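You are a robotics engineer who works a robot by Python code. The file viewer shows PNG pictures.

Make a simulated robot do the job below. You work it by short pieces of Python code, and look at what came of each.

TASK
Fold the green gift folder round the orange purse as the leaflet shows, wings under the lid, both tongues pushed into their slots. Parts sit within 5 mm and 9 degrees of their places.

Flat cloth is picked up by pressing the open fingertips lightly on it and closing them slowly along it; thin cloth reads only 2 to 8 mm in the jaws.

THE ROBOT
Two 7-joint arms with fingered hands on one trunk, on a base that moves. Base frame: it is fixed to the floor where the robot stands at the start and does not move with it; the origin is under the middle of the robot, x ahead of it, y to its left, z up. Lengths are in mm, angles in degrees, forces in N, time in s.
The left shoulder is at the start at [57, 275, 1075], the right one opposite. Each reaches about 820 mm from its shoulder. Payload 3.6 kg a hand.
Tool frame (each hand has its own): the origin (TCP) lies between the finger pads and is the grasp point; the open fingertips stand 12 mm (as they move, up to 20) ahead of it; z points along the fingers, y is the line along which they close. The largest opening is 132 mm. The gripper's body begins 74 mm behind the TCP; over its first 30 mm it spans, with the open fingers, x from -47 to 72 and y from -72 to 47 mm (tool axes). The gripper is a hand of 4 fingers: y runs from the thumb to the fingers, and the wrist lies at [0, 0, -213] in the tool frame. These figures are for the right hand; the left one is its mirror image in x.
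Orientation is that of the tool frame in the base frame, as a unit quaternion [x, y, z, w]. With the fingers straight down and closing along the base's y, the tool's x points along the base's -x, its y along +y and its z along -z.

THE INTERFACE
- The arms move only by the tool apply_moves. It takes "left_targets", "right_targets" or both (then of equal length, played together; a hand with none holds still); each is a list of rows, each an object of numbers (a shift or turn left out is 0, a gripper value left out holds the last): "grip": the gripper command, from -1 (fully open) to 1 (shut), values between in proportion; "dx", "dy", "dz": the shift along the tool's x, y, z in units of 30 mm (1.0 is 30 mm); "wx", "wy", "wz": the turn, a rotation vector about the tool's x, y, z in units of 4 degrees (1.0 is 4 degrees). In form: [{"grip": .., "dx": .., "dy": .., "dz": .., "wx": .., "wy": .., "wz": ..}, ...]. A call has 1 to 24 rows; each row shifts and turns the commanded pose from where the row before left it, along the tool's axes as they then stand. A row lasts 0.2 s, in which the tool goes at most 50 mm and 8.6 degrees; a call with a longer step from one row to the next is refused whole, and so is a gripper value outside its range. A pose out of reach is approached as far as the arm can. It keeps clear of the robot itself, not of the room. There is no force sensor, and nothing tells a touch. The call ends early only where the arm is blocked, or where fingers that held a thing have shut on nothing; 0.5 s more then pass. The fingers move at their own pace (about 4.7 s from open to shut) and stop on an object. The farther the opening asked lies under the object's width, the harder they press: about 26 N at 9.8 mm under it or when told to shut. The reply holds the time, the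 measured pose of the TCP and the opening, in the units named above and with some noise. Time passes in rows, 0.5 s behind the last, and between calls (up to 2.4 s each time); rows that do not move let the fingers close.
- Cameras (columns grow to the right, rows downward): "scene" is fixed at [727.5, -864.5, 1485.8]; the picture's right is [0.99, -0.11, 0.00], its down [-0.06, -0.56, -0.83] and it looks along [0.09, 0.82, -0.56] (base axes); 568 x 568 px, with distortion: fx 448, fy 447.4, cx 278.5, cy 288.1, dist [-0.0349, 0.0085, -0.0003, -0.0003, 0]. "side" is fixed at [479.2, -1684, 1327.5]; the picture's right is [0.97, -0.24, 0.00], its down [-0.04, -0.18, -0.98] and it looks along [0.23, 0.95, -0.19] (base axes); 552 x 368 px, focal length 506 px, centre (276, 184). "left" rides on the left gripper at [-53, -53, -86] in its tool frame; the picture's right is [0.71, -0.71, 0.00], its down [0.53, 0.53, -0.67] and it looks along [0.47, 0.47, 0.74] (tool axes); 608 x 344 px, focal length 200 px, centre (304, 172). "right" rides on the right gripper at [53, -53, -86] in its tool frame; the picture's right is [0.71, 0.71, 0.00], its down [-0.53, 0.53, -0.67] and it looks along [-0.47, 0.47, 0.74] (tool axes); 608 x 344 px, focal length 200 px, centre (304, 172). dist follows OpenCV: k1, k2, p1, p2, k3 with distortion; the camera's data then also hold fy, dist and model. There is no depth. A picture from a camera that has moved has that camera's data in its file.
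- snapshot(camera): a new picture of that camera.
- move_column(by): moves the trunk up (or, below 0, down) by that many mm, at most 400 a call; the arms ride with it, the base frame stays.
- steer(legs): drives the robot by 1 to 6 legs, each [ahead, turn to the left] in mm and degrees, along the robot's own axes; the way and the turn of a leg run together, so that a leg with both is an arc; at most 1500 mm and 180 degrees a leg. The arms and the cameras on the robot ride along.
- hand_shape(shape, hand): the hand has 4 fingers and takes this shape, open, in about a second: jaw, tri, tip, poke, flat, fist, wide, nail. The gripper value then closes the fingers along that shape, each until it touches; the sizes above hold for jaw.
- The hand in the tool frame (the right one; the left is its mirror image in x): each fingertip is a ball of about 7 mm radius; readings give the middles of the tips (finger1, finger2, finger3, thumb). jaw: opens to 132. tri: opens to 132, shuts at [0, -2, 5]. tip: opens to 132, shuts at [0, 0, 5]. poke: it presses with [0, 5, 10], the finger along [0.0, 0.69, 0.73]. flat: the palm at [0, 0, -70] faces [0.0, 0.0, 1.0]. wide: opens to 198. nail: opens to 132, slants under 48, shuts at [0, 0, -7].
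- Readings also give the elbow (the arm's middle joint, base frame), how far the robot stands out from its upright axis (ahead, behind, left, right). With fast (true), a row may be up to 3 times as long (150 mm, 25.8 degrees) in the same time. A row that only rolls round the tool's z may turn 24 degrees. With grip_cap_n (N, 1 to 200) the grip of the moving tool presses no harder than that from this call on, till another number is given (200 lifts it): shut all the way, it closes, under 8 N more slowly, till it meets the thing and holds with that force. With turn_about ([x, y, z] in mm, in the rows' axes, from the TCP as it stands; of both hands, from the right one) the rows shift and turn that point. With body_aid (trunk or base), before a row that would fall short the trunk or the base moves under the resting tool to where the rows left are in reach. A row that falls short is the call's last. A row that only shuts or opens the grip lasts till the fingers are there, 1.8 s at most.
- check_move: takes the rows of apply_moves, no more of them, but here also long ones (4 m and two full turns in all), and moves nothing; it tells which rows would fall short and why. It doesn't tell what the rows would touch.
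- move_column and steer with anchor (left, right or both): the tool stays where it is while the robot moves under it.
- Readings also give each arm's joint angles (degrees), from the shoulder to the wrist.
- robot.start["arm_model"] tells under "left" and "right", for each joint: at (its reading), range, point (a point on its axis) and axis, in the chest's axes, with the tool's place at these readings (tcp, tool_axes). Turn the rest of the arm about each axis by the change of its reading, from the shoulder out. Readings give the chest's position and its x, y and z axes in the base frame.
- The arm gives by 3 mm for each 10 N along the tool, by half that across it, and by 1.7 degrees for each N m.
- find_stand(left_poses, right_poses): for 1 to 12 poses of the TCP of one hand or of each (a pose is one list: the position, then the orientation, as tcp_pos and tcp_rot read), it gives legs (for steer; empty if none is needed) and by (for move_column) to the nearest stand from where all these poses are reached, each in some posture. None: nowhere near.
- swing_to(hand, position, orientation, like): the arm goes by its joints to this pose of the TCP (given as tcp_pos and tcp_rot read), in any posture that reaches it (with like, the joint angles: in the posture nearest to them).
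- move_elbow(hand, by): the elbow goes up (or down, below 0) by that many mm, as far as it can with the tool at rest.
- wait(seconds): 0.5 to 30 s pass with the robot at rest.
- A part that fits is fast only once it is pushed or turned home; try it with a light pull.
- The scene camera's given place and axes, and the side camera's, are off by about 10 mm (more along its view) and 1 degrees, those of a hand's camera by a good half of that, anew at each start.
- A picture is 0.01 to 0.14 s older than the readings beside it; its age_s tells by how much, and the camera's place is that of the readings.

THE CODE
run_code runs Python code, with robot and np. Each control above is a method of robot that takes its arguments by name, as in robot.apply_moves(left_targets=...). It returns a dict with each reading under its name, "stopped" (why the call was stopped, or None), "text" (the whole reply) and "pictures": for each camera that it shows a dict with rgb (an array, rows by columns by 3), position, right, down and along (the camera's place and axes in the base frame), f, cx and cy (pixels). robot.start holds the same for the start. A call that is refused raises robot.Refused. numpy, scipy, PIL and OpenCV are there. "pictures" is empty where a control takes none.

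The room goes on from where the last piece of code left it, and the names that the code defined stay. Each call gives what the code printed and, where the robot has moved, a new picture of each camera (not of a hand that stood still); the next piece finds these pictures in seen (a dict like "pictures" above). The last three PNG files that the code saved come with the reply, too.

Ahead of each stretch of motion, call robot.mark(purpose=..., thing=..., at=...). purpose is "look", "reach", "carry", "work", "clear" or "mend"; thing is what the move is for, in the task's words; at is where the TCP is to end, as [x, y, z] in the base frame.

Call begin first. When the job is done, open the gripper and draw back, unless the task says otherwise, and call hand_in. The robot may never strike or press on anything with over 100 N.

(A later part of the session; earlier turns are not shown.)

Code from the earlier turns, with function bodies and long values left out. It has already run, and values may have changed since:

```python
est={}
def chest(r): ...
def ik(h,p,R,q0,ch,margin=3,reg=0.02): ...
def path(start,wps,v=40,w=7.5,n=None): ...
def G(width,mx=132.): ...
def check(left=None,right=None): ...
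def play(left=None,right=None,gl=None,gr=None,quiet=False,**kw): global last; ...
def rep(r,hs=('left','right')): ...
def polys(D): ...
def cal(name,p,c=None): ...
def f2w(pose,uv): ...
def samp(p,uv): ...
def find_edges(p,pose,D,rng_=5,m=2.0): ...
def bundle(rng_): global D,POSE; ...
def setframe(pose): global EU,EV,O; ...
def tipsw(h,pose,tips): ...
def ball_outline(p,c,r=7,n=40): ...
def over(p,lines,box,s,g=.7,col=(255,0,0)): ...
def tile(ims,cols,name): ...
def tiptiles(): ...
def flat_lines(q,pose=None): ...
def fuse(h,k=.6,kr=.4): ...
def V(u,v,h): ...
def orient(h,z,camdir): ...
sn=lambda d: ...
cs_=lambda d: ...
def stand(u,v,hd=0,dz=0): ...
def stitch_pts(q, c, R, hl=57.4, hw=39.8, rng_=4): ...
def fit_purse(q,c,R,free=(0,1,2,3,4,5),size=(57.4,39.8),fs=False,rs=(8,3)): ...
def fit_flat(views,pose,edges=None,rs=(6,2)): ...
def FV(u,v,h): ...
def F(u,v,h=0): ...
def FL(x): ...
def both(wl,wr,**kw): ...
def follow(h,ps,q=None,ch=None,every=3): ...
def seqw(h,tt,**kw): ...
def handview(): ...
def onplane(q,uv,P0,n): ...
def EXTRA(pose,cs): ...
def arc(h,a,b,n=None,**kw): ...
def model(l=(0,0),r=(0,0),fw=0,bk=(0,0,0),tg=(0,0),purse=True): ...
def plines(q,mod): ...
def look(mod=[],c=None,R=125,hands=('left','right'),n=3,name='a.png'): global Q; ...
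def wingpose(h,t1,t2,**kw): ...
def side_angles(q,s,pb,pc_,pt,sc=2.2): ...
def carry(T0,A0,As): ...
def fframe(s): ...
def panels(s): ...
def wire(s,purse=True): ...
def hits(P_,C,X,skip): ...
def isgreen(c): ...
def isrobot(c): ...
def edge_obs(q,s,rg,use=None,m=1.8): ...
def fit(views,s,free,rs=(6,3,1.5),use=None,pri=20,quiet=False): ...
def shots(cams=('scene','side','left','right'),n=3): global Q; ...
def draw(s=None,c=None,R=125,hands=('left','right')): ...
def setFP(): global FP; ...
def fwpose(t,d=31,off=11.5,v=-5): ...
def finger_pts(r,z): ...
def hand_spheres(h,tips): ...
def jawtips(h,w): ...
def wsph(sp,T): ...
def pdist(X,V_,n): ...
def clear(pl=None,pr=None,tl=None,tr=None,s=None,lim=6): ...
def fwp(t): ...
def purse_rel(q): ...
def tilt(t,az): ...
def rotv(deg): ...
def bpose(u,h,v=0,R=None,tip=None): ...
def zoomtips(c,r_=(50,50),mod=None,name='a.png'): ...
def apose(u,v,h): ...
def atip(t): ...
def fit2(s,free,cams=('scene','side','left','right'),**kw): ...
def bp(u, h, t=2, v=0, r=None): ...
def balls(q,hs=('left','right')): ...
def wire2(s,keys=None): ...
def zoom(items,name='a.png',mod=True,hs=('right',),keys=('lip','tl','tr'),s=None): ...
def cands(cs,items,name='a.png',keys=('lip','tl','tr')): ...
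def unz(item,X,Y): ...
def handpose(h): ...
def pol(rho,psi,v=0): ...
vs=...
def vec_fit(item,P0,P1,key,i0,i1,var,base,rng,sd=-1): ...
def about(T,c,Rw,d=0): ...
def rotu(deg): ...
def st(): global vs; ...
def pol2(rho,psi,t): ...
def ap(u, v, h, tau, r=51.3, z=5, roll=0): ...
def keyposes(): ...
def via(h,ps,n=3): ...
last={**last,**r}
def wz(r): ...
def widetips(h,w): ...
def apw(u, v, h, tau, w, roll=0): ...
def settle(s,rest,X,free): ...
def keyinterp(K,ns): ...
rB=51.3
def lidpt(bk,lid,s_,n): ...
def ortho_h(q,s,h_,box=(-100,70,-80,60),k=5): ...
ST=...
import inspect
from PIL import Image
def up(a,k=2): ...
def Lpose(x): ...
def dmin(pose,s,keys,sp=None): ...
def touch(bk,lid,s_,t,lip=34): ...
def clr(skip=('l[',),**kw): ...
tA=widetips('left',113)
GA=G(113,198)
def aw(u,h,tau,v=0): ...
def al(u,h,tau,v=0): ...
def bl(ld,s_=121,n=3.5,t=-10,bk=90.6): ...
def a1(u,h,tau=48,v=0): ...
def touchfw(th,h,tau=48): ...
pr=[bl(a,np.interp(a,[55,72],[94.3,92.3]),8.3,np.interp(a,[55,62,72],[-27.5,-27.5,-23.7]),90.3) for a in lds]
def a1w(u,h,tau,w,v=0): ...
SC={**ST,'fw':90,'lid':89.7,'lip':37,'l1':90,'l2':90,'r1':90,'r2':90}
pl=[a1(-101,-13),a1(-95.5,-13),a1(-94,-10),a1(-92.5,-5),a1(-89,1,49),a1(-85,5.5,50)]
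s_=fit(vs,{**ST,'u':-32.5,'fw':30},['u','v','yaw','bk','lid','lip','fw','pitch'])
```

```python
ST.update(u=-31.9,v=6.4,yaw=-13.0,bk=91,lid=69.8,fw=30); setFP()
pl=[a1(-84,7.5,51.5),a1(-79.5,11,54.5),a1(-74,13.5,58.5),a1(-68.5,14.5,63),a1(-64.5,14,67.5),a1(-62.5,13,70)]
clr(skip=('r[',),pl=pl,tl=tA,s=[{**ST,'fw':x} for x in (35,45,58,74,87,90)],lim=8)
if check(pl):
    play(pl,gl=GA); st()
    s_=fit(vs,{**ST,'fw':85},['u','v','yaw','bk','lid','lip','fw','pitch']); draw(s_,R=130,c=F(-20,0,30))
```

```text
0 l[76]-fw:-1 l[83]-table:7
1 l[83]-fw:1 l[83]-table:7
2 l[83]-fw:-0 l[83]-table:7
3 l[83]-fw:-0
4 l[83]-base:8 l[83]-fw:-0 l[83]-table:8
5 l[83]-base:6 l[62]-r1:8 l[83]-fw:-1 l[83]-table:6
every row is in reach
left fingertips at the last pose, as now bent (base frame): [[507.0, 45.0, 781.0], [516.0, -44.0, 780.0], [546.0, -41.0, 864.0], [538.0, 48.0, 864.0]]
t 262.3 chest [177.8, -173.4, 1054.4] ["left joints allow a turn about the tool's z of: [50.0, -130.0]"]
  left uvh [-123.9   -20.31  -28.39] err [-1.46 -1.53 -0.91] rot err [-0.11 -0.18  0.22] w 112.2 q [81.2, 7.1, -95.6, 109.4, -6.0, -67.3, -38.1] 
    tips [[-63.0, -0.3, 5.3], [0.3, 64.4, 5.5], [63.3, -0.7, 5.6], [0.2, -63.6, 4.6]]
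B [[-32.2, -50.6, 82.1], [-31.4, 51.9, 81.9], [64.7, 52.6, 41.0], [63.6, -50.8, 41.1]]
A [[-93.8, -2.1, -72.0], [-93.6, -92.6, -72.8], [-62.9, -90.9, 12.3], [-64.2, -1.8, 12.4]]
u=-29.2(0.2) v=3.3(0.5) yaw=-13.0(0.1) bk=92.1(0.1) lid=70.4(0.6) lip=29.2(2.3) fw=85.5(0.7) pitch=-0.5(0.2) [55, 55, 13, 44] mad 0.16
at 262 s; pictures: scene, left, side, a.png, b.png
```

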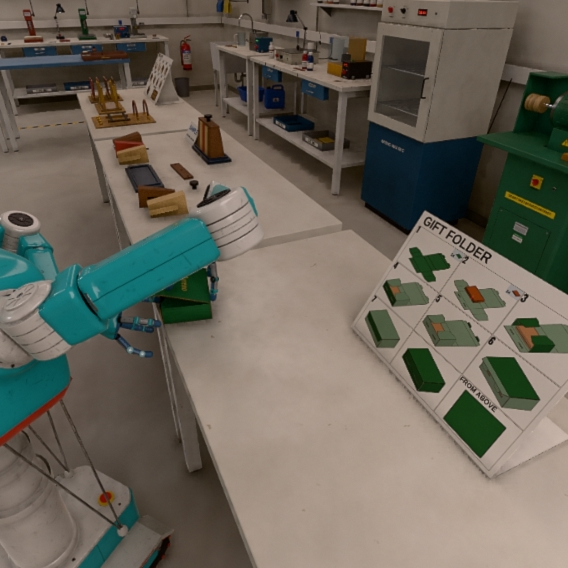

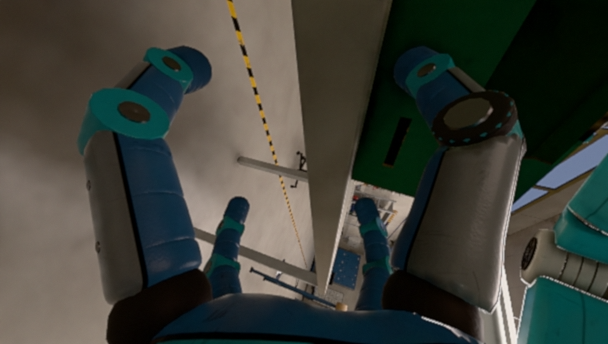

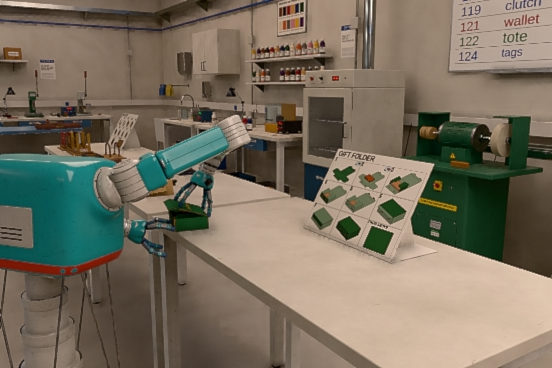

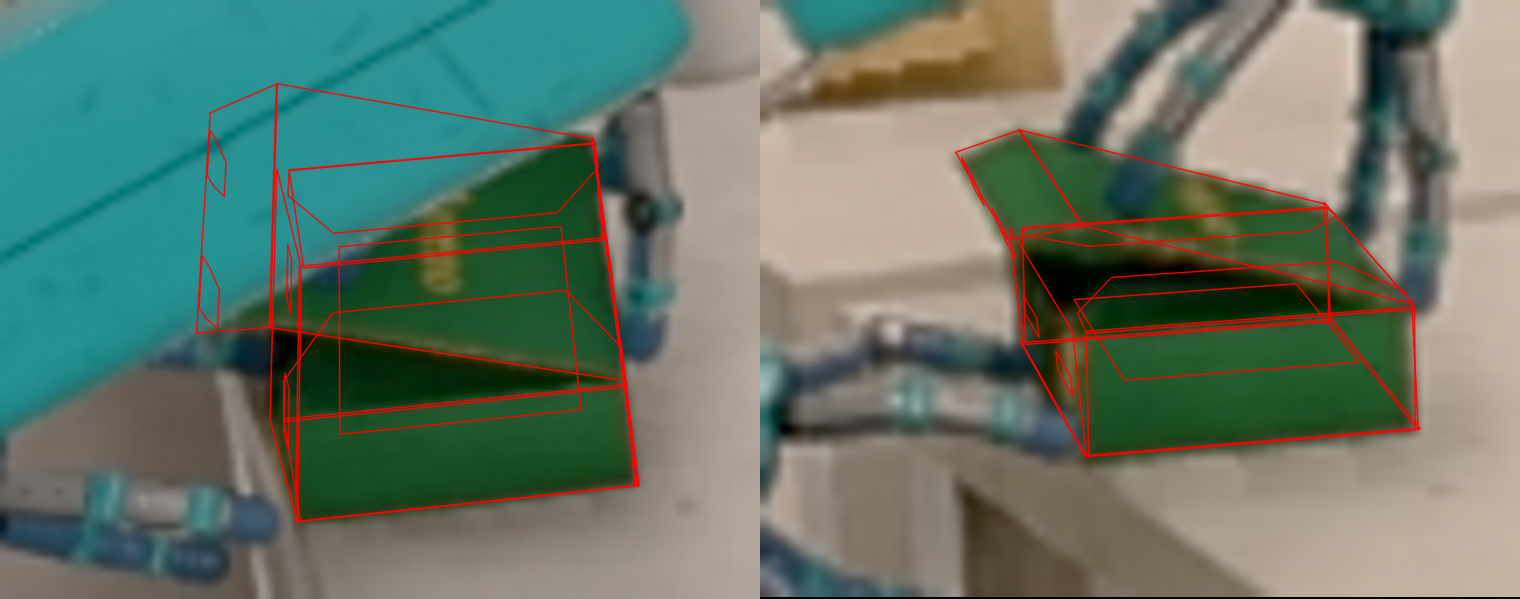

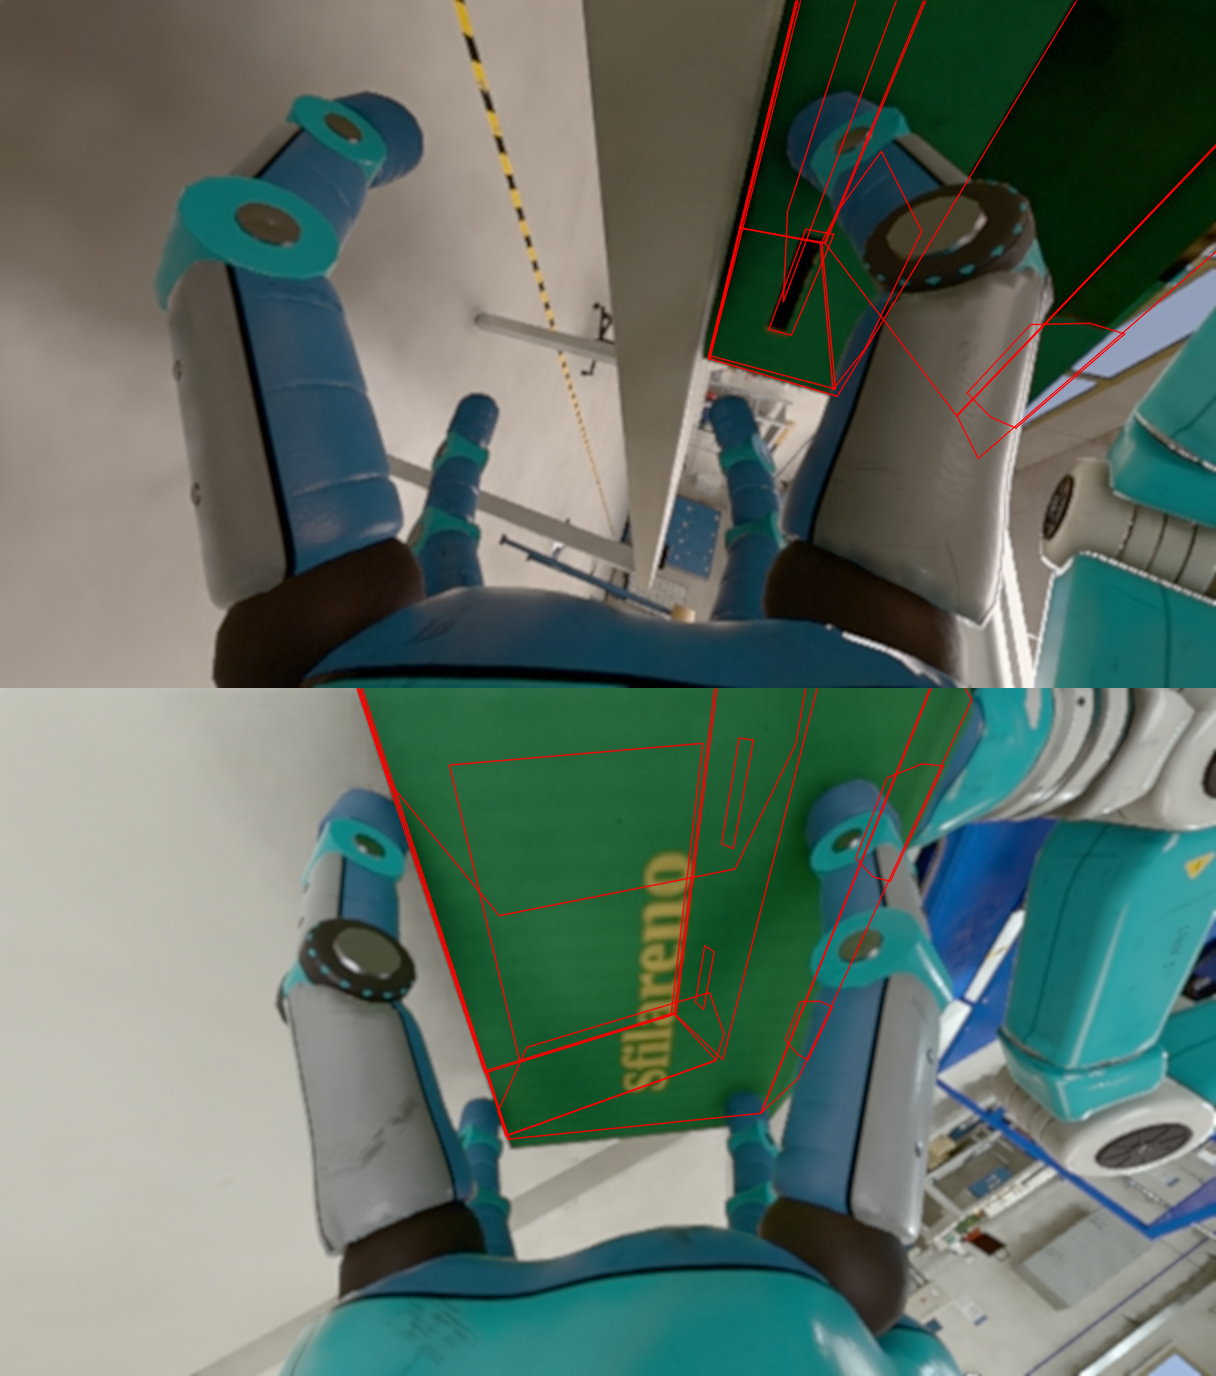

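```python
tB=jawtips('right',131.6); XB=FL(tipsw('right',est['right'],tB)); print(XB.round(1))
uf,hf,vf=XB[2:,0].mean(),XB[2:,2].mean(),XB[:,1].mean()
def bf(hn,hf_,uf_=None):
    t=-np.degrees(np.arcsin((hn-hf_)/(2*rB))); return bp((uf if uf_ is None else uf_)-2*rB*cs_(t),hn,t,vf)
pr=[bf(a,b) for a,b in zip([79.5,76.5,71,64.5,58.5,54,52],[39.2,39.1,38.9,38.6,38.3,38.1,38])]
pl=[a1(-61.7,13,70)]+[a1(-61,12.8,70)]*6
P_=panels({**ST,'bk':91,'lid':89,'lip':90,'fw':90}); print({k:FL(P_[k][0]).round(1)[:3,[0,2]].tolist() for k in ('fw','lid','lip','tl')})
if check(pl,pr):
    robot.mark(purpose='work',thing='lid of the gift folder',at=pr[-1][0].tolist())
    play(pl,pr,gl=GA); st()
    s_=fit(vs,{**ST,'u':-29.5,'v':5,'fw':88,'lid':87.5,'lip':35,'l2':89,'r2':91},['u','v','yaw','bk','lid','lip','fw']); draw(s_,R=130,c=F(-20,0,30))
```

```text
[[-32.2 -51.3  80.5]
 [-31.8  51.7  80.5]
 [ 62.5  51.4  39.2]
 [ 62.1 -51.6  39.2]]
{'fw': [[-55.4, -0.6], [-55.4, 42.4], [-55.4, 42.4]], 'lid': [[55.2, 43.3], [-58.8, 43.3], [-58.8, 43.3]], 'lip': [[-58.2, 43.9], [-58.2, 19.9], [-58.2, 19.9]], 'tl': [[-58.9, 20.5], [-53.9, 21.2], [-47.0, 22.2]]}
every row is in reach
left fingertips at the last pose, as now bent (base frame): [[509.0, 45.0, 780.0], [517.0, -44.0, 780.0], [548.0, -41.0, 864.0], [539.0, 49.0, 865.0]]
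right fingertips at the last pose, as now bent (base frame): [[564.0, 0.0, 904.0], [554.0, 102.0, 905.0], [657.0, 113.0, 890.0], [666.0, 9.0, 890.0]]
t 264.0 chest [177.6, -173.5, 1054.1] ["left joints allow a turn about the tool's z of: [50.0, -120.0]", "right joints allow a turn about the tool's z of: [220.0, -140.0]"]
  left uvh [-120.43  -20.28  -26.74] err [ 0.55 -1.17  0.95] rot err [-0.2  -0.46  0.16] w 112.2 q [81.2, 6.9, -95.5, 108.9, -6.1, -67.2, -38.1] 
    tips [[-63.0, -0.3, 5.3], [0.3, 64.4, 5.5], [63.3, -0.7, 5.6], [0.2, -63.6, 4.6]]
  right uvh [-19.01   3.97  53.23] err [1.04 0.26 3.27] rot err [ 0.12 -0.19 -0.12] w 131.5 q [117.3, 66.6, -113.5, 106.1, 121.9, -65.7, -35.4] 
    tips [[73.3, 0.7, 5.5], [0.5, 72.8, 5.6], [-73.6, 0.2, 4.7], [-0.4, -73.0, 4.7]]
B [[-39.6, -50.7, 54.6], [-38.9, 51.8, 54.7], [64.0, 52.6, 41.8], [63.8, -50.9, 41.5]]
A [[-90.2, -1.3, -70.4], [-90.1, -91.8, -71.2], [-59.7, -90.1, 14.1], [-61.0, -1.0, 14.2]]
u=-28.9(0.2) v=3.9(0.5) yaw=-13.0(0.1) bk=92.3(0.2) lid=85.5(0.2) lip=37.1(0.8) fw=92.9(0.7) [80, 39, 30, 46] mad 0.16
at 264 s; pictures: scene, right, side, a.png, b.png
```

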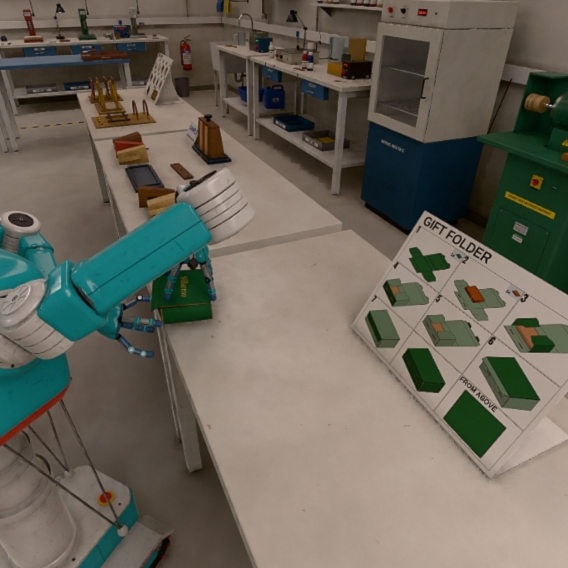

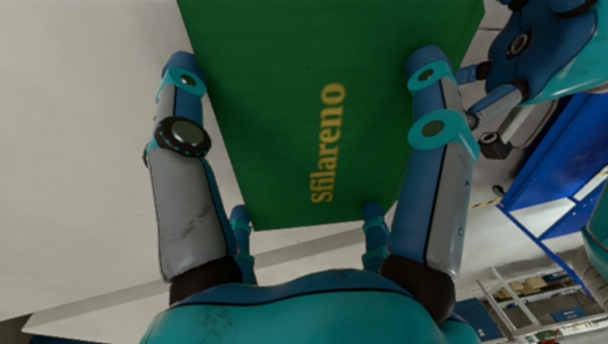

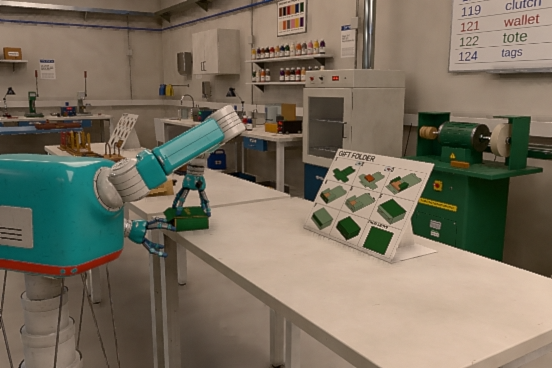

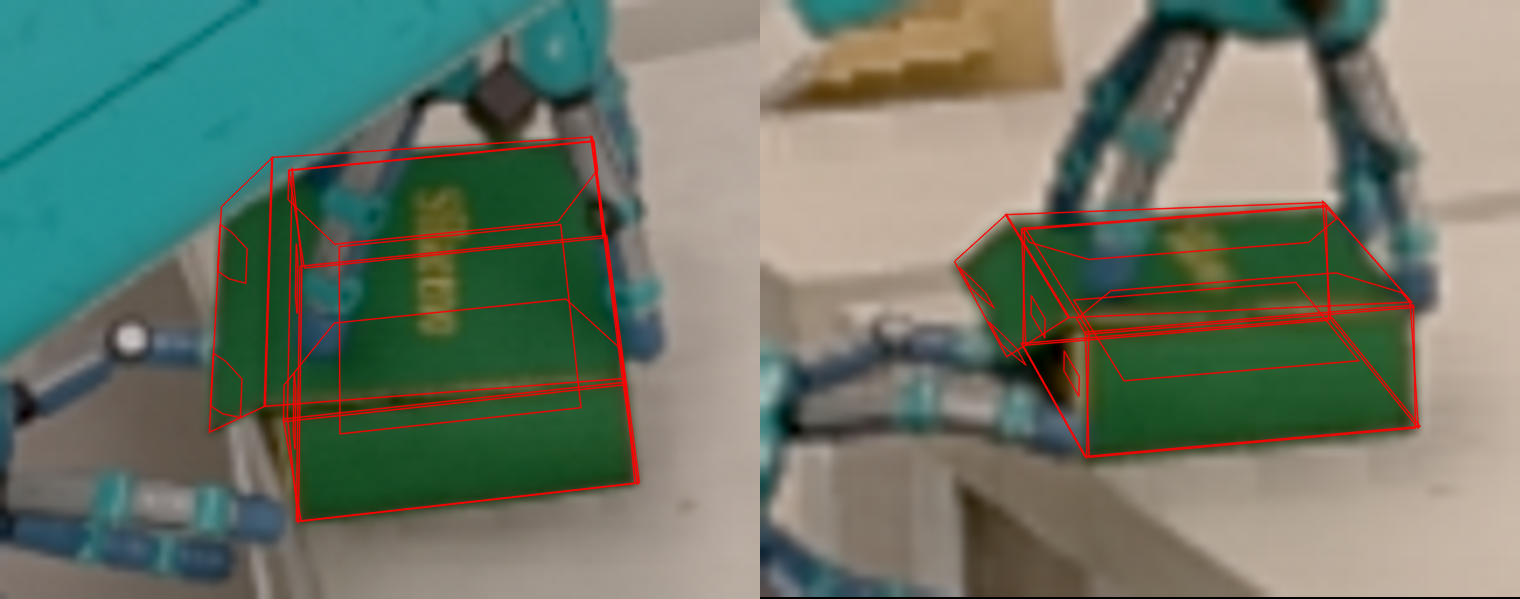

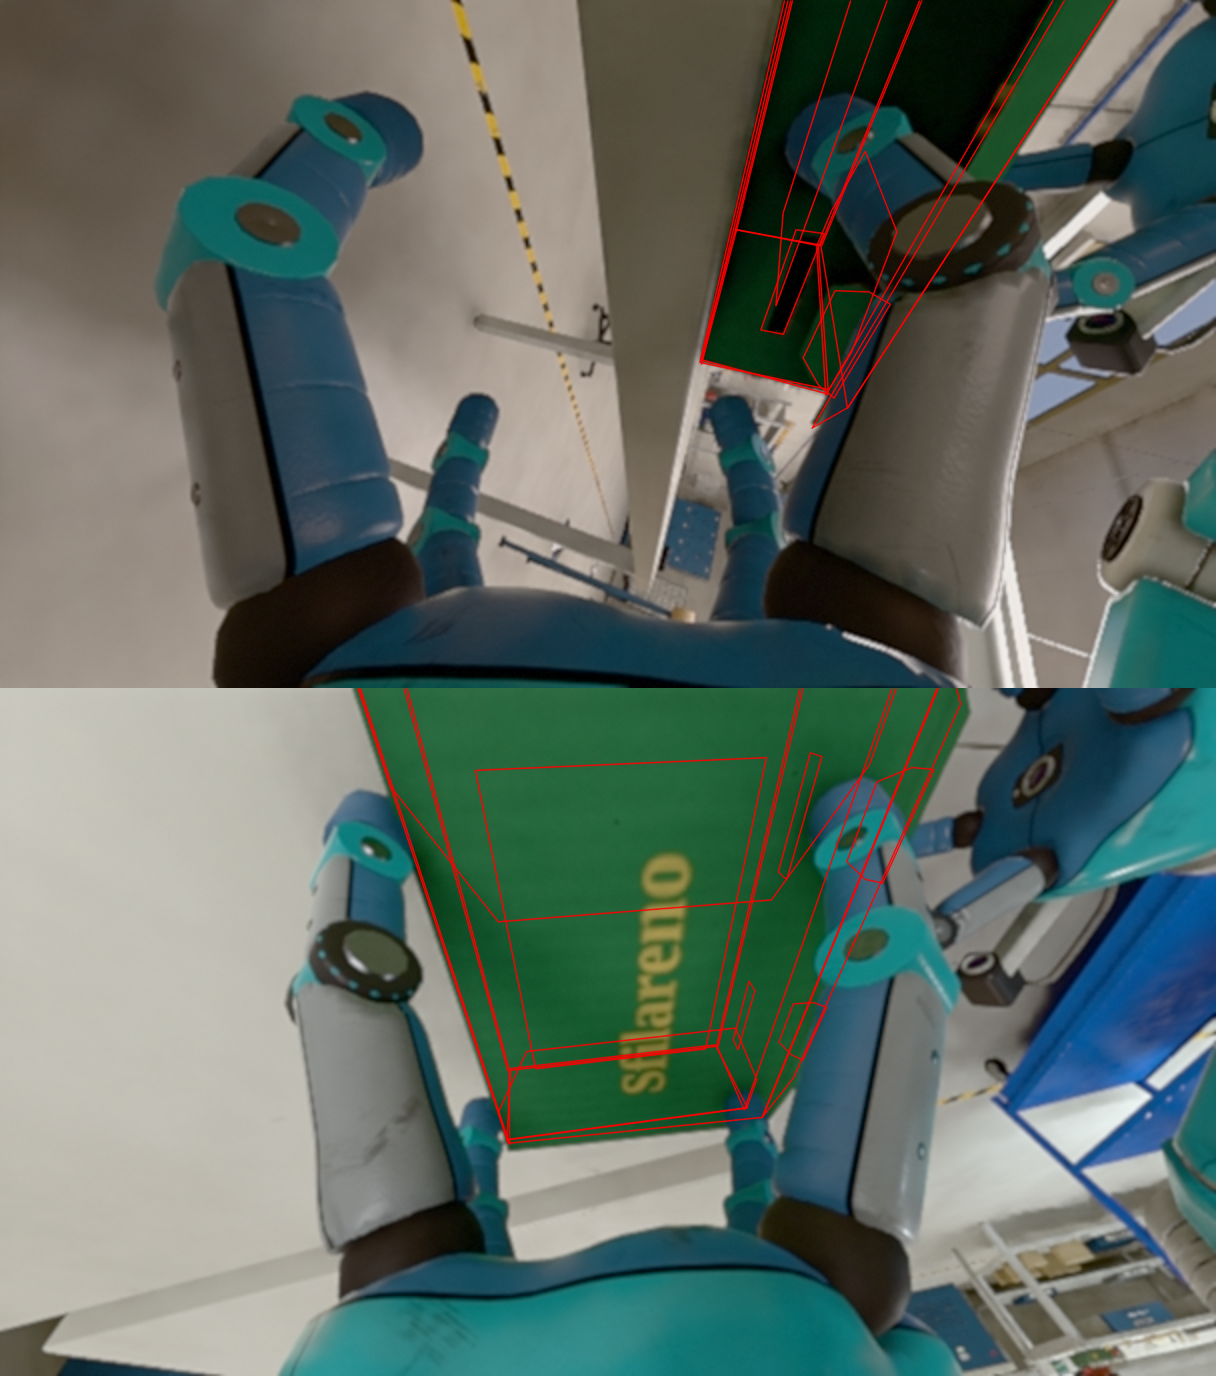

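```python
pr=[bf(50.5,36),bf(48.5,33.5),bf(47.5,32)]
play(right=pr); st()
ST.update(u=-29.2,v=4.5,yaw=-13.0,bk=92,lid=87.5,fw=88,lip=36,l1=90,l2=90,r1=89,r2=91)
s_=fit(vs,ST,['u','v','yaw','bk','lid','lip','fw']); 
IT=[('scene',F(-62,-70,25),14),('side',F(-62,-70,25),11),('left',F(-62,-45,22),40)]
cands([s_,None],IT,keys=('lid','lip','tl','tr','fw'))
```

```text
t 265.0 chest [177.6, -173.6, 1054.1] ["right joints allow a turn about the tool's z of: [230.0, -140.0]"]
  right uvh [-17.71   1.74  48.6 ] err [ 2.16 -1.94  3.91] rot err [ 0.04 -0.17 -0.18] w 131.6 q [116.3, 66.6, -113.2, 105.5, 122.5, -65.5, -36.3] 
    tips [[73.3, 0.7, 5.5], [-0.2, 73.1, 6.0], [-73.6, 0.2, 4.7], [-0.4, -73.0, 4.7]]
B [[-37.9, -52.5, 50.9], [-36.8, 50.6, 50.4], [65.7, 50.7, 36.3], [65.3, -52.8, 36.2]]
A [[-90.4, -1.2, -70.3], [-90.2, -91.8, -71.2], [-59.9, -90.0, 14.2], [-61.3, -0.9, 14.3]]
u=-28.1(0.3) v=2.7(0.4) yaw=-13.1(0.1) bk=92.5(0.2) lid=88.2(0.2) lip=35.4(0.8) fw=93.5(1.0) [84, 52, 32, 47] mad 0.21
at 265 s; pictures: scene, right, side, a.png
```

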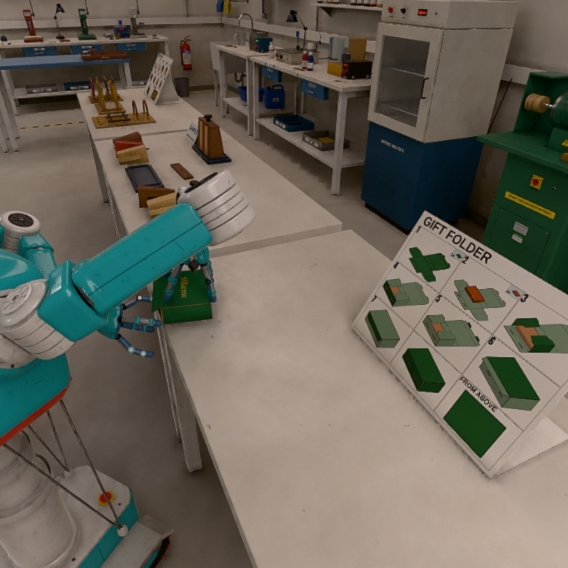

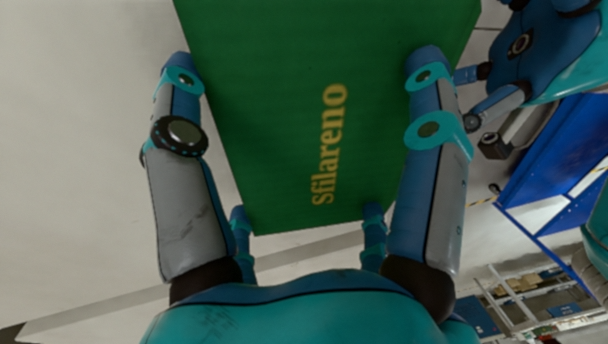

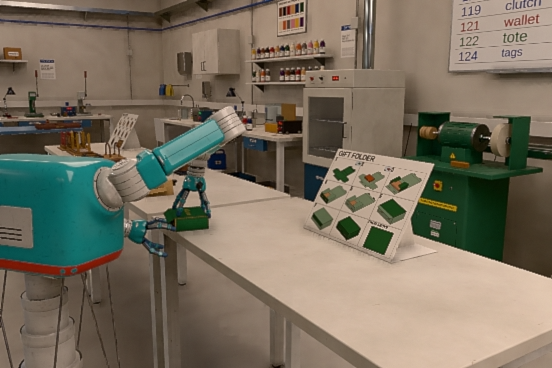

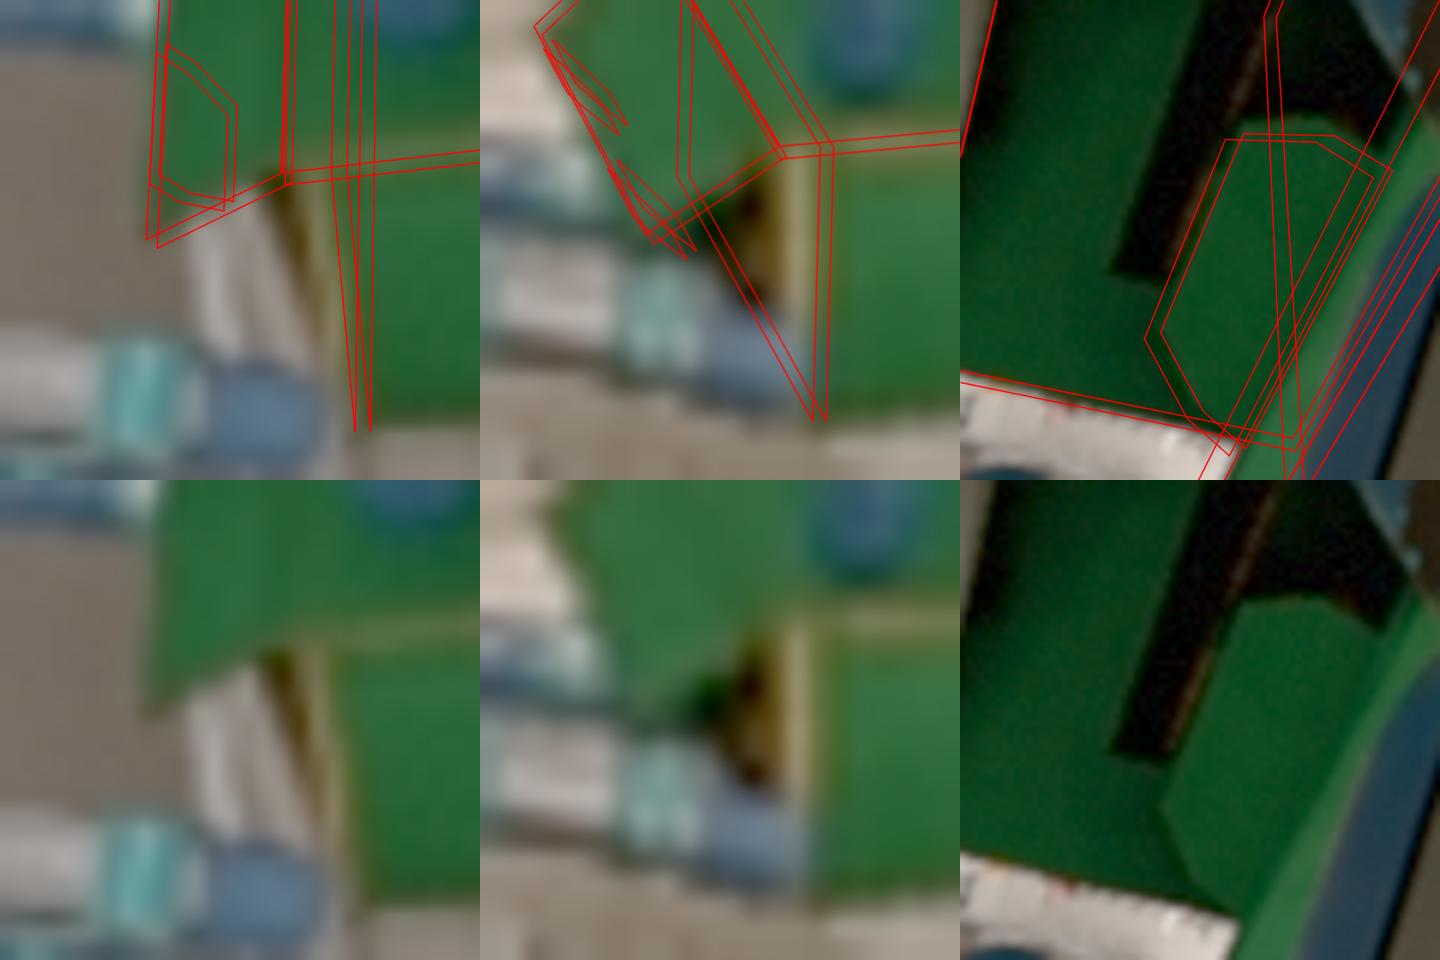

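```python
ST.update(u=-29.5,v=4.0,yaw=-13.05,bk=92,lid=88.2,fw=89,lip=35.5); setFP()
def lipball(lam,s_=18,n=8.2): return -59.3-s_*cs_(lam)-n*sn(lam),43.5-s_*sn(lam)+n*cs_(lam)
print(FL(tipsw('left',est['left'],tA)).round(1))
pl=path(est['left'],[a1(-88,12.5,70),a1(-95,24,69),a1(-92,39,68),a1(*lipball(35,18.5,12.5),67)],n=8)
clr(skip=('r[',),pl=pl,tl=tA,lim=6)
pl2=[a1(*lipball(x),67+(x-35)*.06) for x in (37,45,53,58)]
if check(pl+pl2):
    robot.mark(purpose='reach',thing='lip with the two tongues',at=pl[-1][0].tolist())
    play(pl,gl=GA,quiet=True)
    robot.mark(purpose='work',thing='lip with the two tongues',at=a1(*lipball(90),70)[0].tolist())
    play(pl2,gl=GA); st()
    s_=fit(vs,{**ST,'lip':56},['u','v','yaw','bk','lid','lip'])
    cands([s_,None],IT,keys=('lid','lip','tl','tr','fw'))
    Image.fromarray(up(255*(Q['left']['rgb']/255.)**.6)).save('b.png')
```

```text
[[-94.6   1.7 -71.6]
 [-94.5 -88.1 -71.6]
 [-63.8 -88.1  12.8]
 [-63.9   1.7  12.8]]
0 l[83]-fw:3 l[76]-lip:1
1 l[79]-lip:4
7 l[83]-lip:5
every row is in reach
left fingertips at the last pose, as now bent (base frame): [[495.0, 42.0, 801.0], [503.0, -47.0, 800.0], [536.0, -44.0, 884.0], [528.0, 46.0, 885.0]]
t 268.4 chest [177.4, -173.5, 1054.1] ["left joints allow a turn about the tool's z of: [50.0, -120.0]"]
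  left uvh [-134.06  -18.73   -7.49] err [ 0.05 -0.89 -0.17] rot err [ 0.37 -0.03  0.24] w 112.0 q [83.5, 8.3, -93.0, 113.6, -0.6, -70.2, -40.9] 
    tips [[-63.0, -0.3, 5.3], [0.3, 64.4, 5.5], [63.3, -0.7, 5.6], [-0.1, -66.1, 4.1]]
B [[-41.9, -50.0, 49.9], [-42.0, 53.4, 48.9], [58.9, 53.0, 32.4], [59.4, -49.9, 32.9]]
A [[-108.3, -0.8, -50.2], [-108.1, -91.3, -51.8], [-74.6, -90.2, 32.4], [-75.9, 0.9, 34.8]]
u=-32.1(0.2) v=4.0(0.4) yaw=-12.8(0.1) bk=92.4(0.1) lid=88.6(0.2) lip=66.1(0.9) [89, 44, 24, 52] mad 0.24
at 269 s; pictures: scene, left, side, a.png, b.png
```

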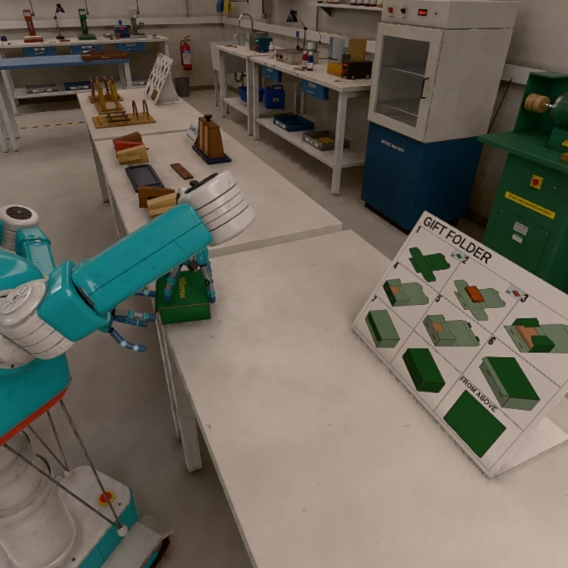

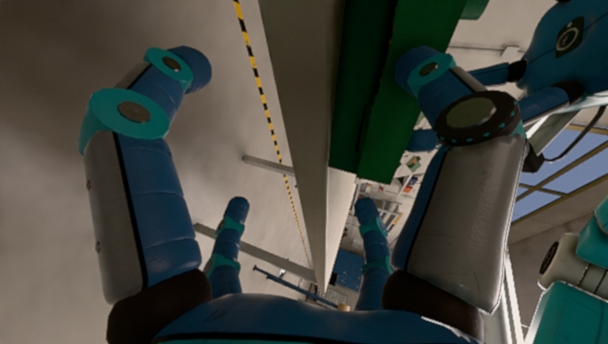

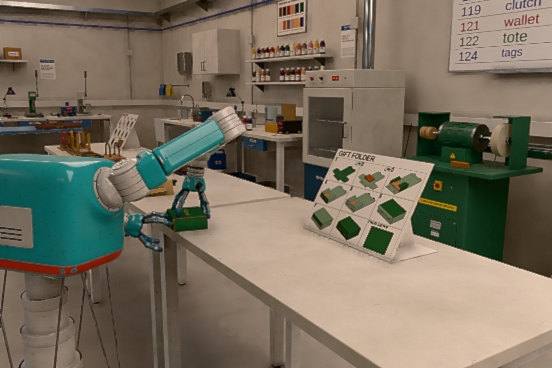

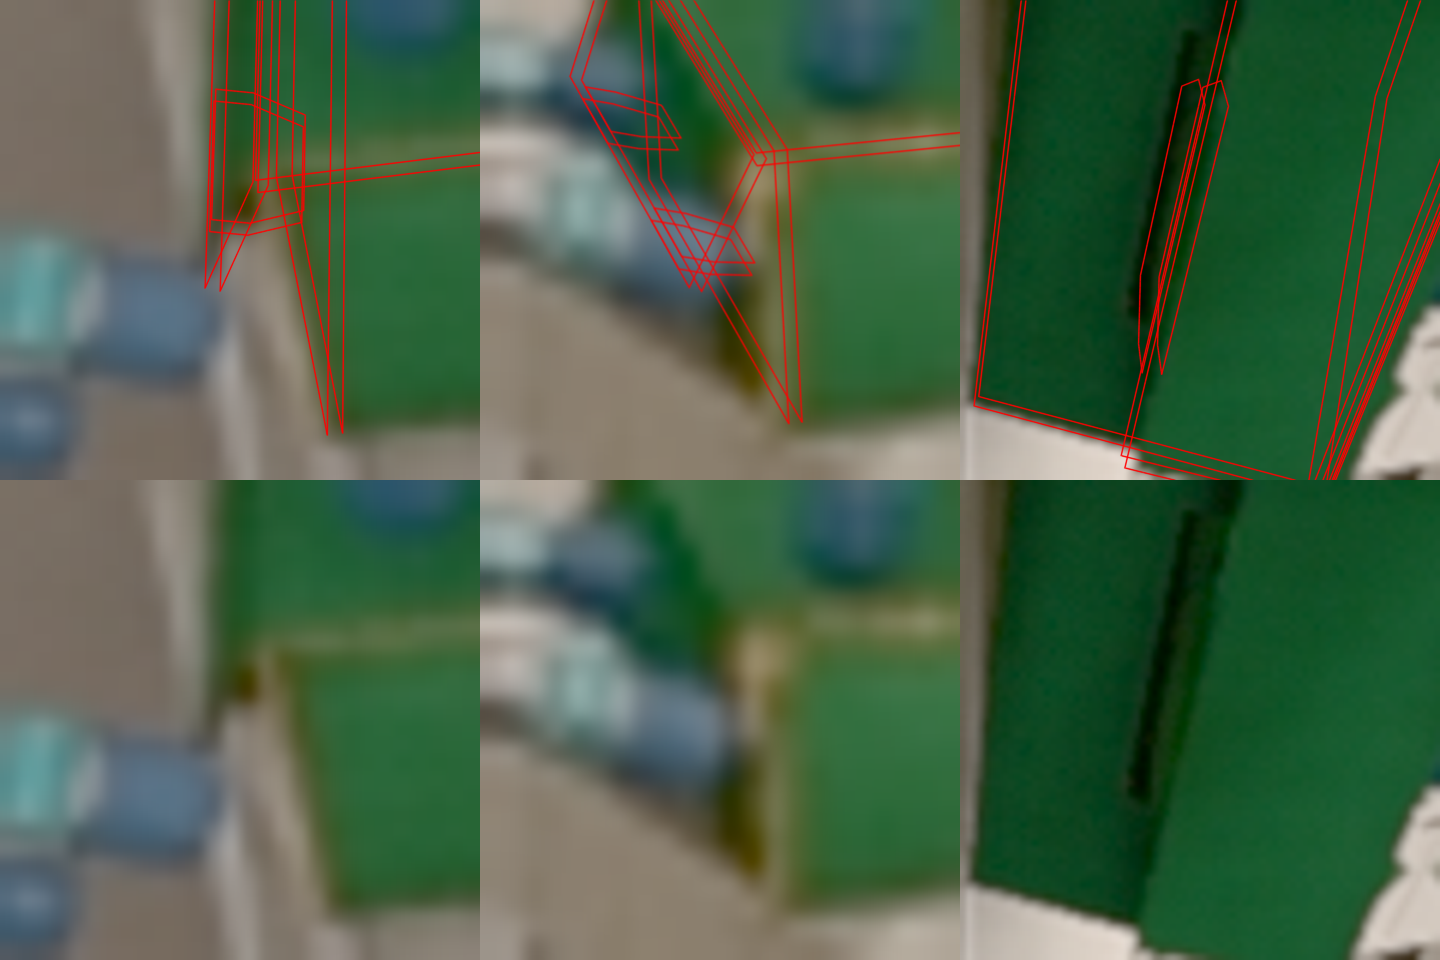

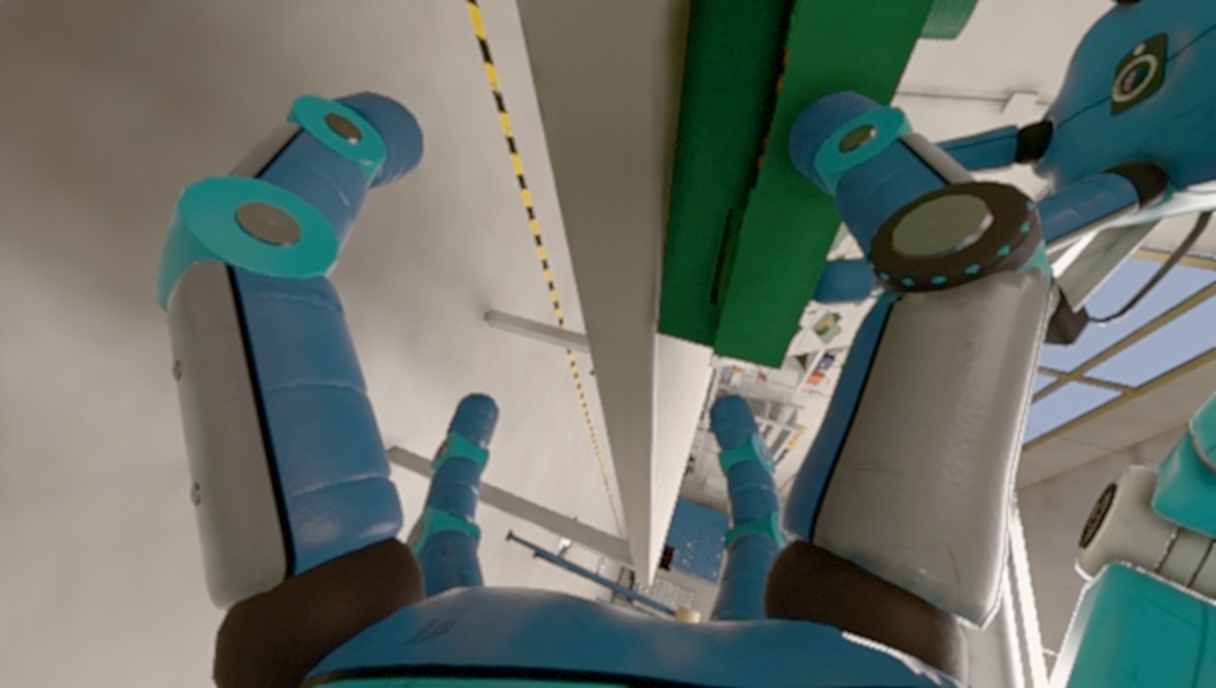

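```python
pl=[a1(-74.3,30.2,68.8),a1(-71.5,27.8,69.2),a1(-68,26.3,69.6),a1(-65,25.7,70),a1(-63.5,25.6,70)]
clr(skip=('r[',),pl=pl,tl=tA,s={**ST,'lip':90},lim=8)
play(pl,gl=GA); st()
s_=fit(vs,{**ST,'lip':88},['u','v','yaw','bk','lid','lip'])
cands([s_,None],IT,keys=('lid','lip','tl','tr','fw'))
Image.fromarray(up(255*(Q['left']['rgb']/255.)**.6)).save('b.png')
```

```text
0 l[83]-lip:7
1 l[83]-fw:7 l[83]-lip:4
2 l[83]-fw:4 l[83]-lip:1
3 l[83]-fw:1 l[83]-lip:-2
4 l[83]-fw:-1 l[83]-lip:-4
t 270.1 chest [177.3, -173.6, 1054.1] ["left joints allow a turn about the tool's z of: [50.0, -120.0]"]
  left uvh [-124.9   -21.73  -14.8 ] err [-3.86 -0.85  0.08] rot err [-0.23 -0.82  0.85] w 111.7 q [81.6, 6.8, -93.8, 110.4, -5.0, -69.2, -39.5] 
    tips [[-63.0, -0.3, 5.3], [0.3, 64.4, 5.5], [63.3, -0.7, 5.6], [-0.8, -62.9, 5.4]]
B [[-40.3, -50.2, 50.9], [-40.4, 51.8, 50.5], [61.3, 53.2, 35.9], [62.6, -51.8, 34.5]]
A [[-97.3, -2.0, -58.5], [-96.1, -92.5, -59.4], [-66.3, -90.5, 26.1], [-68.3, -1.2, 24.9]]
u=-28.7(0.2) v=2.3(0.4) yaw=-12.6(0.1) bk=92.5(0.2) lid=87.9(0.2) lip=90.1(1.9) [70, 40, 28, 43] mad 0.27
at 270 s; pictures: scene, left, side, a.png, b.png
```

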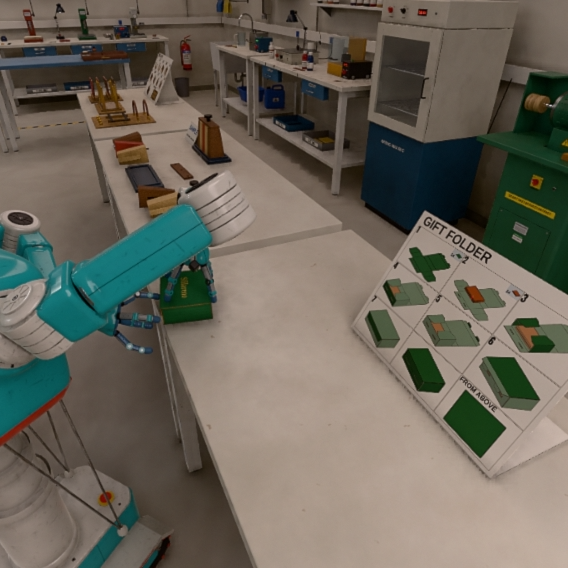

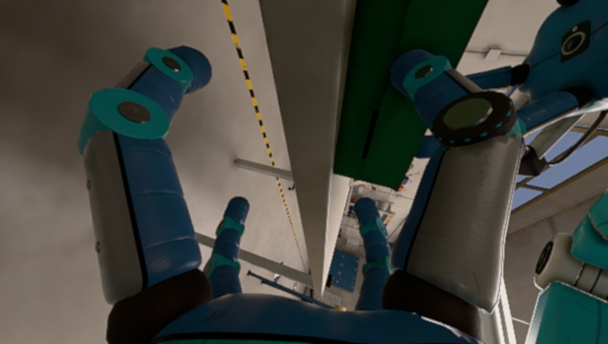

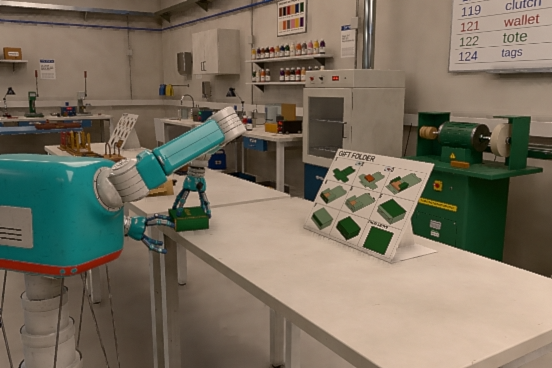

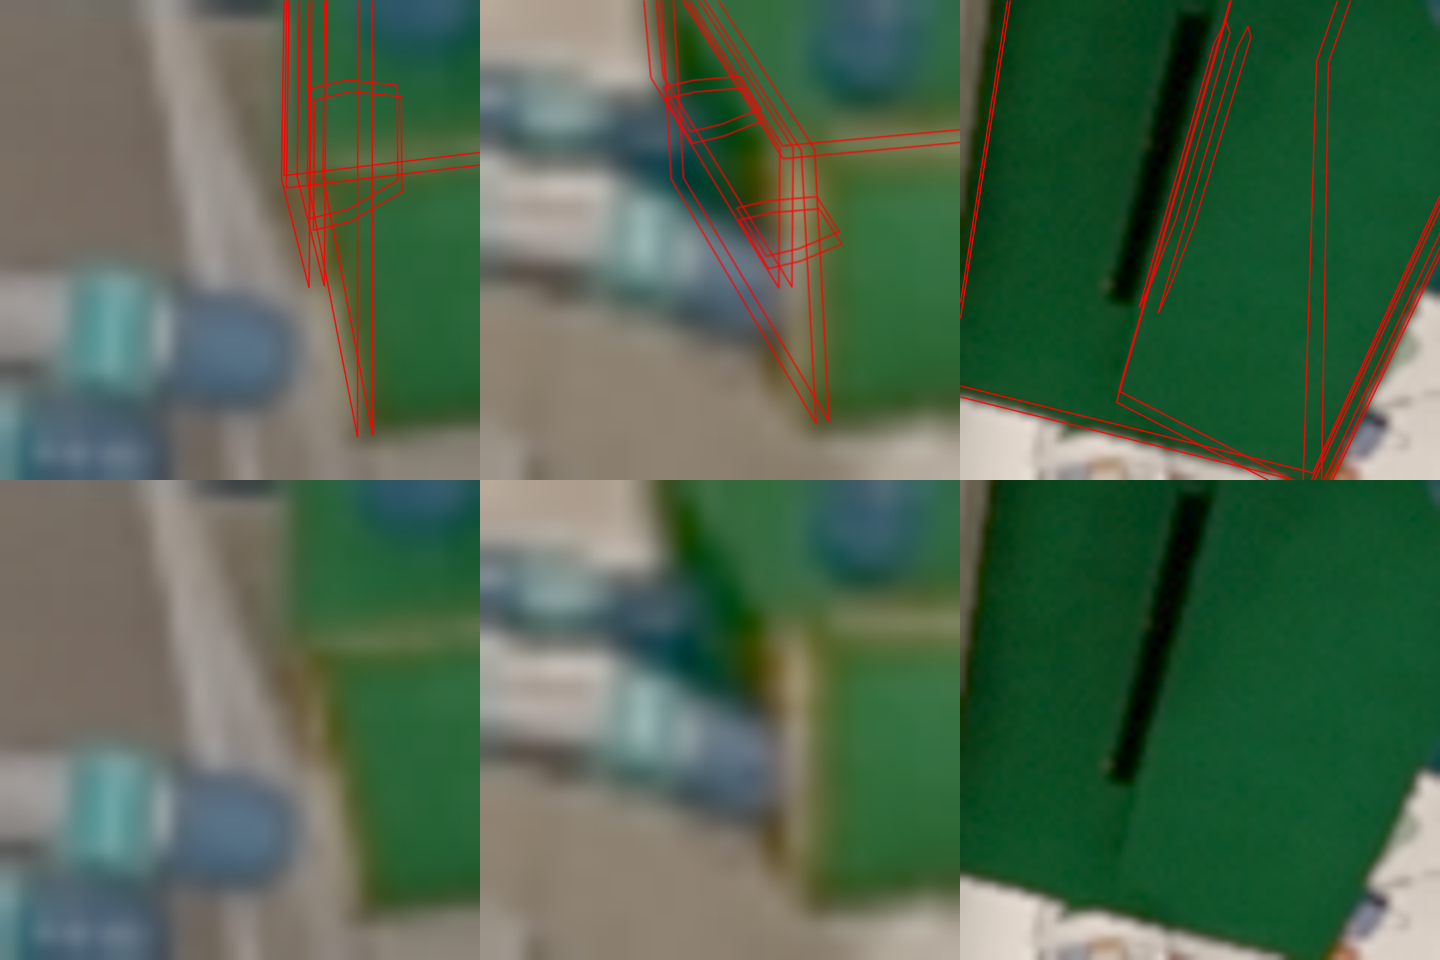

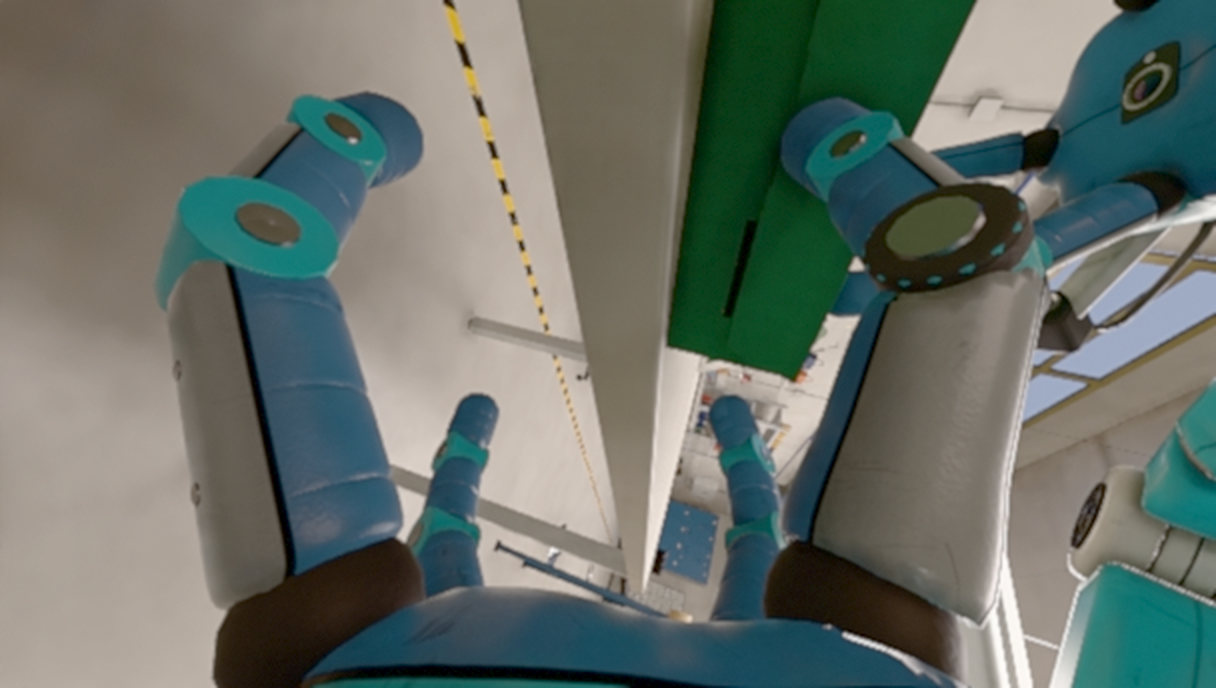

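```python
XB=FL(tipsw('right',est['right'],tB)); uf,hf,vf=XB[2:,0].mean(),XB[2:,2].mean(),XB[:,1].mean(); print(XB.round(1))
pr=[bf(50,32.5),bf(53,33),bf(55,33.3),bf(55.5,33.3),bf(55.5,33.3),bf(55.5,33.3)]
pl=[a1(-63.5,25.6,70),a1(-63.5,25.8,70),a1(-65,26,70),a1(-70,26.5,69),a1(-76,27.5,67.5),a1(-79,28.5,67)]
robot.mark(purpose='clear',thing='lip with the two tongues',at=pl[-1][0].tolist())
play(pl,pr,gl=GA); st()
s_=fit(vs,{**ST,'u':-31,'lip':86},['u','v','yaw','bk','lid','lip'])
cands([s_,None],IT,keys=('lid','lip','tl','tr','fw'))
Image.fromarray(up(255*(Q['left']['rgb']/255.)**.6)).save('b.png')
```

```text
[[-42.1 -49.7  47.5]
 [-42.2  53.3  47.5]
 [ 59.5  53.4  32. ]
 [ 59.6 -49.6  32. ]]
t 271.8 chest [177.8, -173.6, 1054.5] ["left joints allow a turn about the tool's z of: [50.0, -130.0]", "right joints allow a turn about the tool's z of: [230.0, -140.0]"]
  left uvh [-137.28  -18.84  -11.91] err [ 0.89 -1.93 -1.04] rot err [-0.02 -0.    0.16] w 111.0 q [84.1, 8.7, -93.3, 114.3, 0.9, -70.1, -40.3] 
    tips [[-63.0, -0.3, 5.3], [0.3, 64.4, 5.5], [63.3, -0.7, 5.6], [-0.8, -62.9, 5.4]]
  right uvh [-19.2    3.38  50.75] err [-0.43 -0.04  1.47] rot err [ 0.05  0.18 -0.02] w 131.0 q [114.3, 67.5, -111.6, 103.5, 126.2, -66.8, -40.0] 
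    tips [[72.2, -0.2, 5.1], [0.1, 71.5, 5.6], [-73.4, -0.9, 5.1], [0.1, -72.8, 5.9]]
B [[-40.6, -49.5, 57.0], [-40.4, 52.2, 56.4], [60.3, 53.0, 34.2], [59.0, -49.8, 33.7]]
A [[-112.4, -1.9, -54.8], [-112.4, -92.4, -55.8], [-76.9, -90.8, 27.6], [-77.8, -1.5, 26.4]]
u=-34.5(0.2) v=5.1(0.4) yaw=-13.0(0.1) bk=92.3(0.1) lid=88.7(0.1) lip=84.5(2.1) [88, 54, 32, 38] mad 0.21
at 272 s; pictures: scene, left, side, a.png, b.png
```

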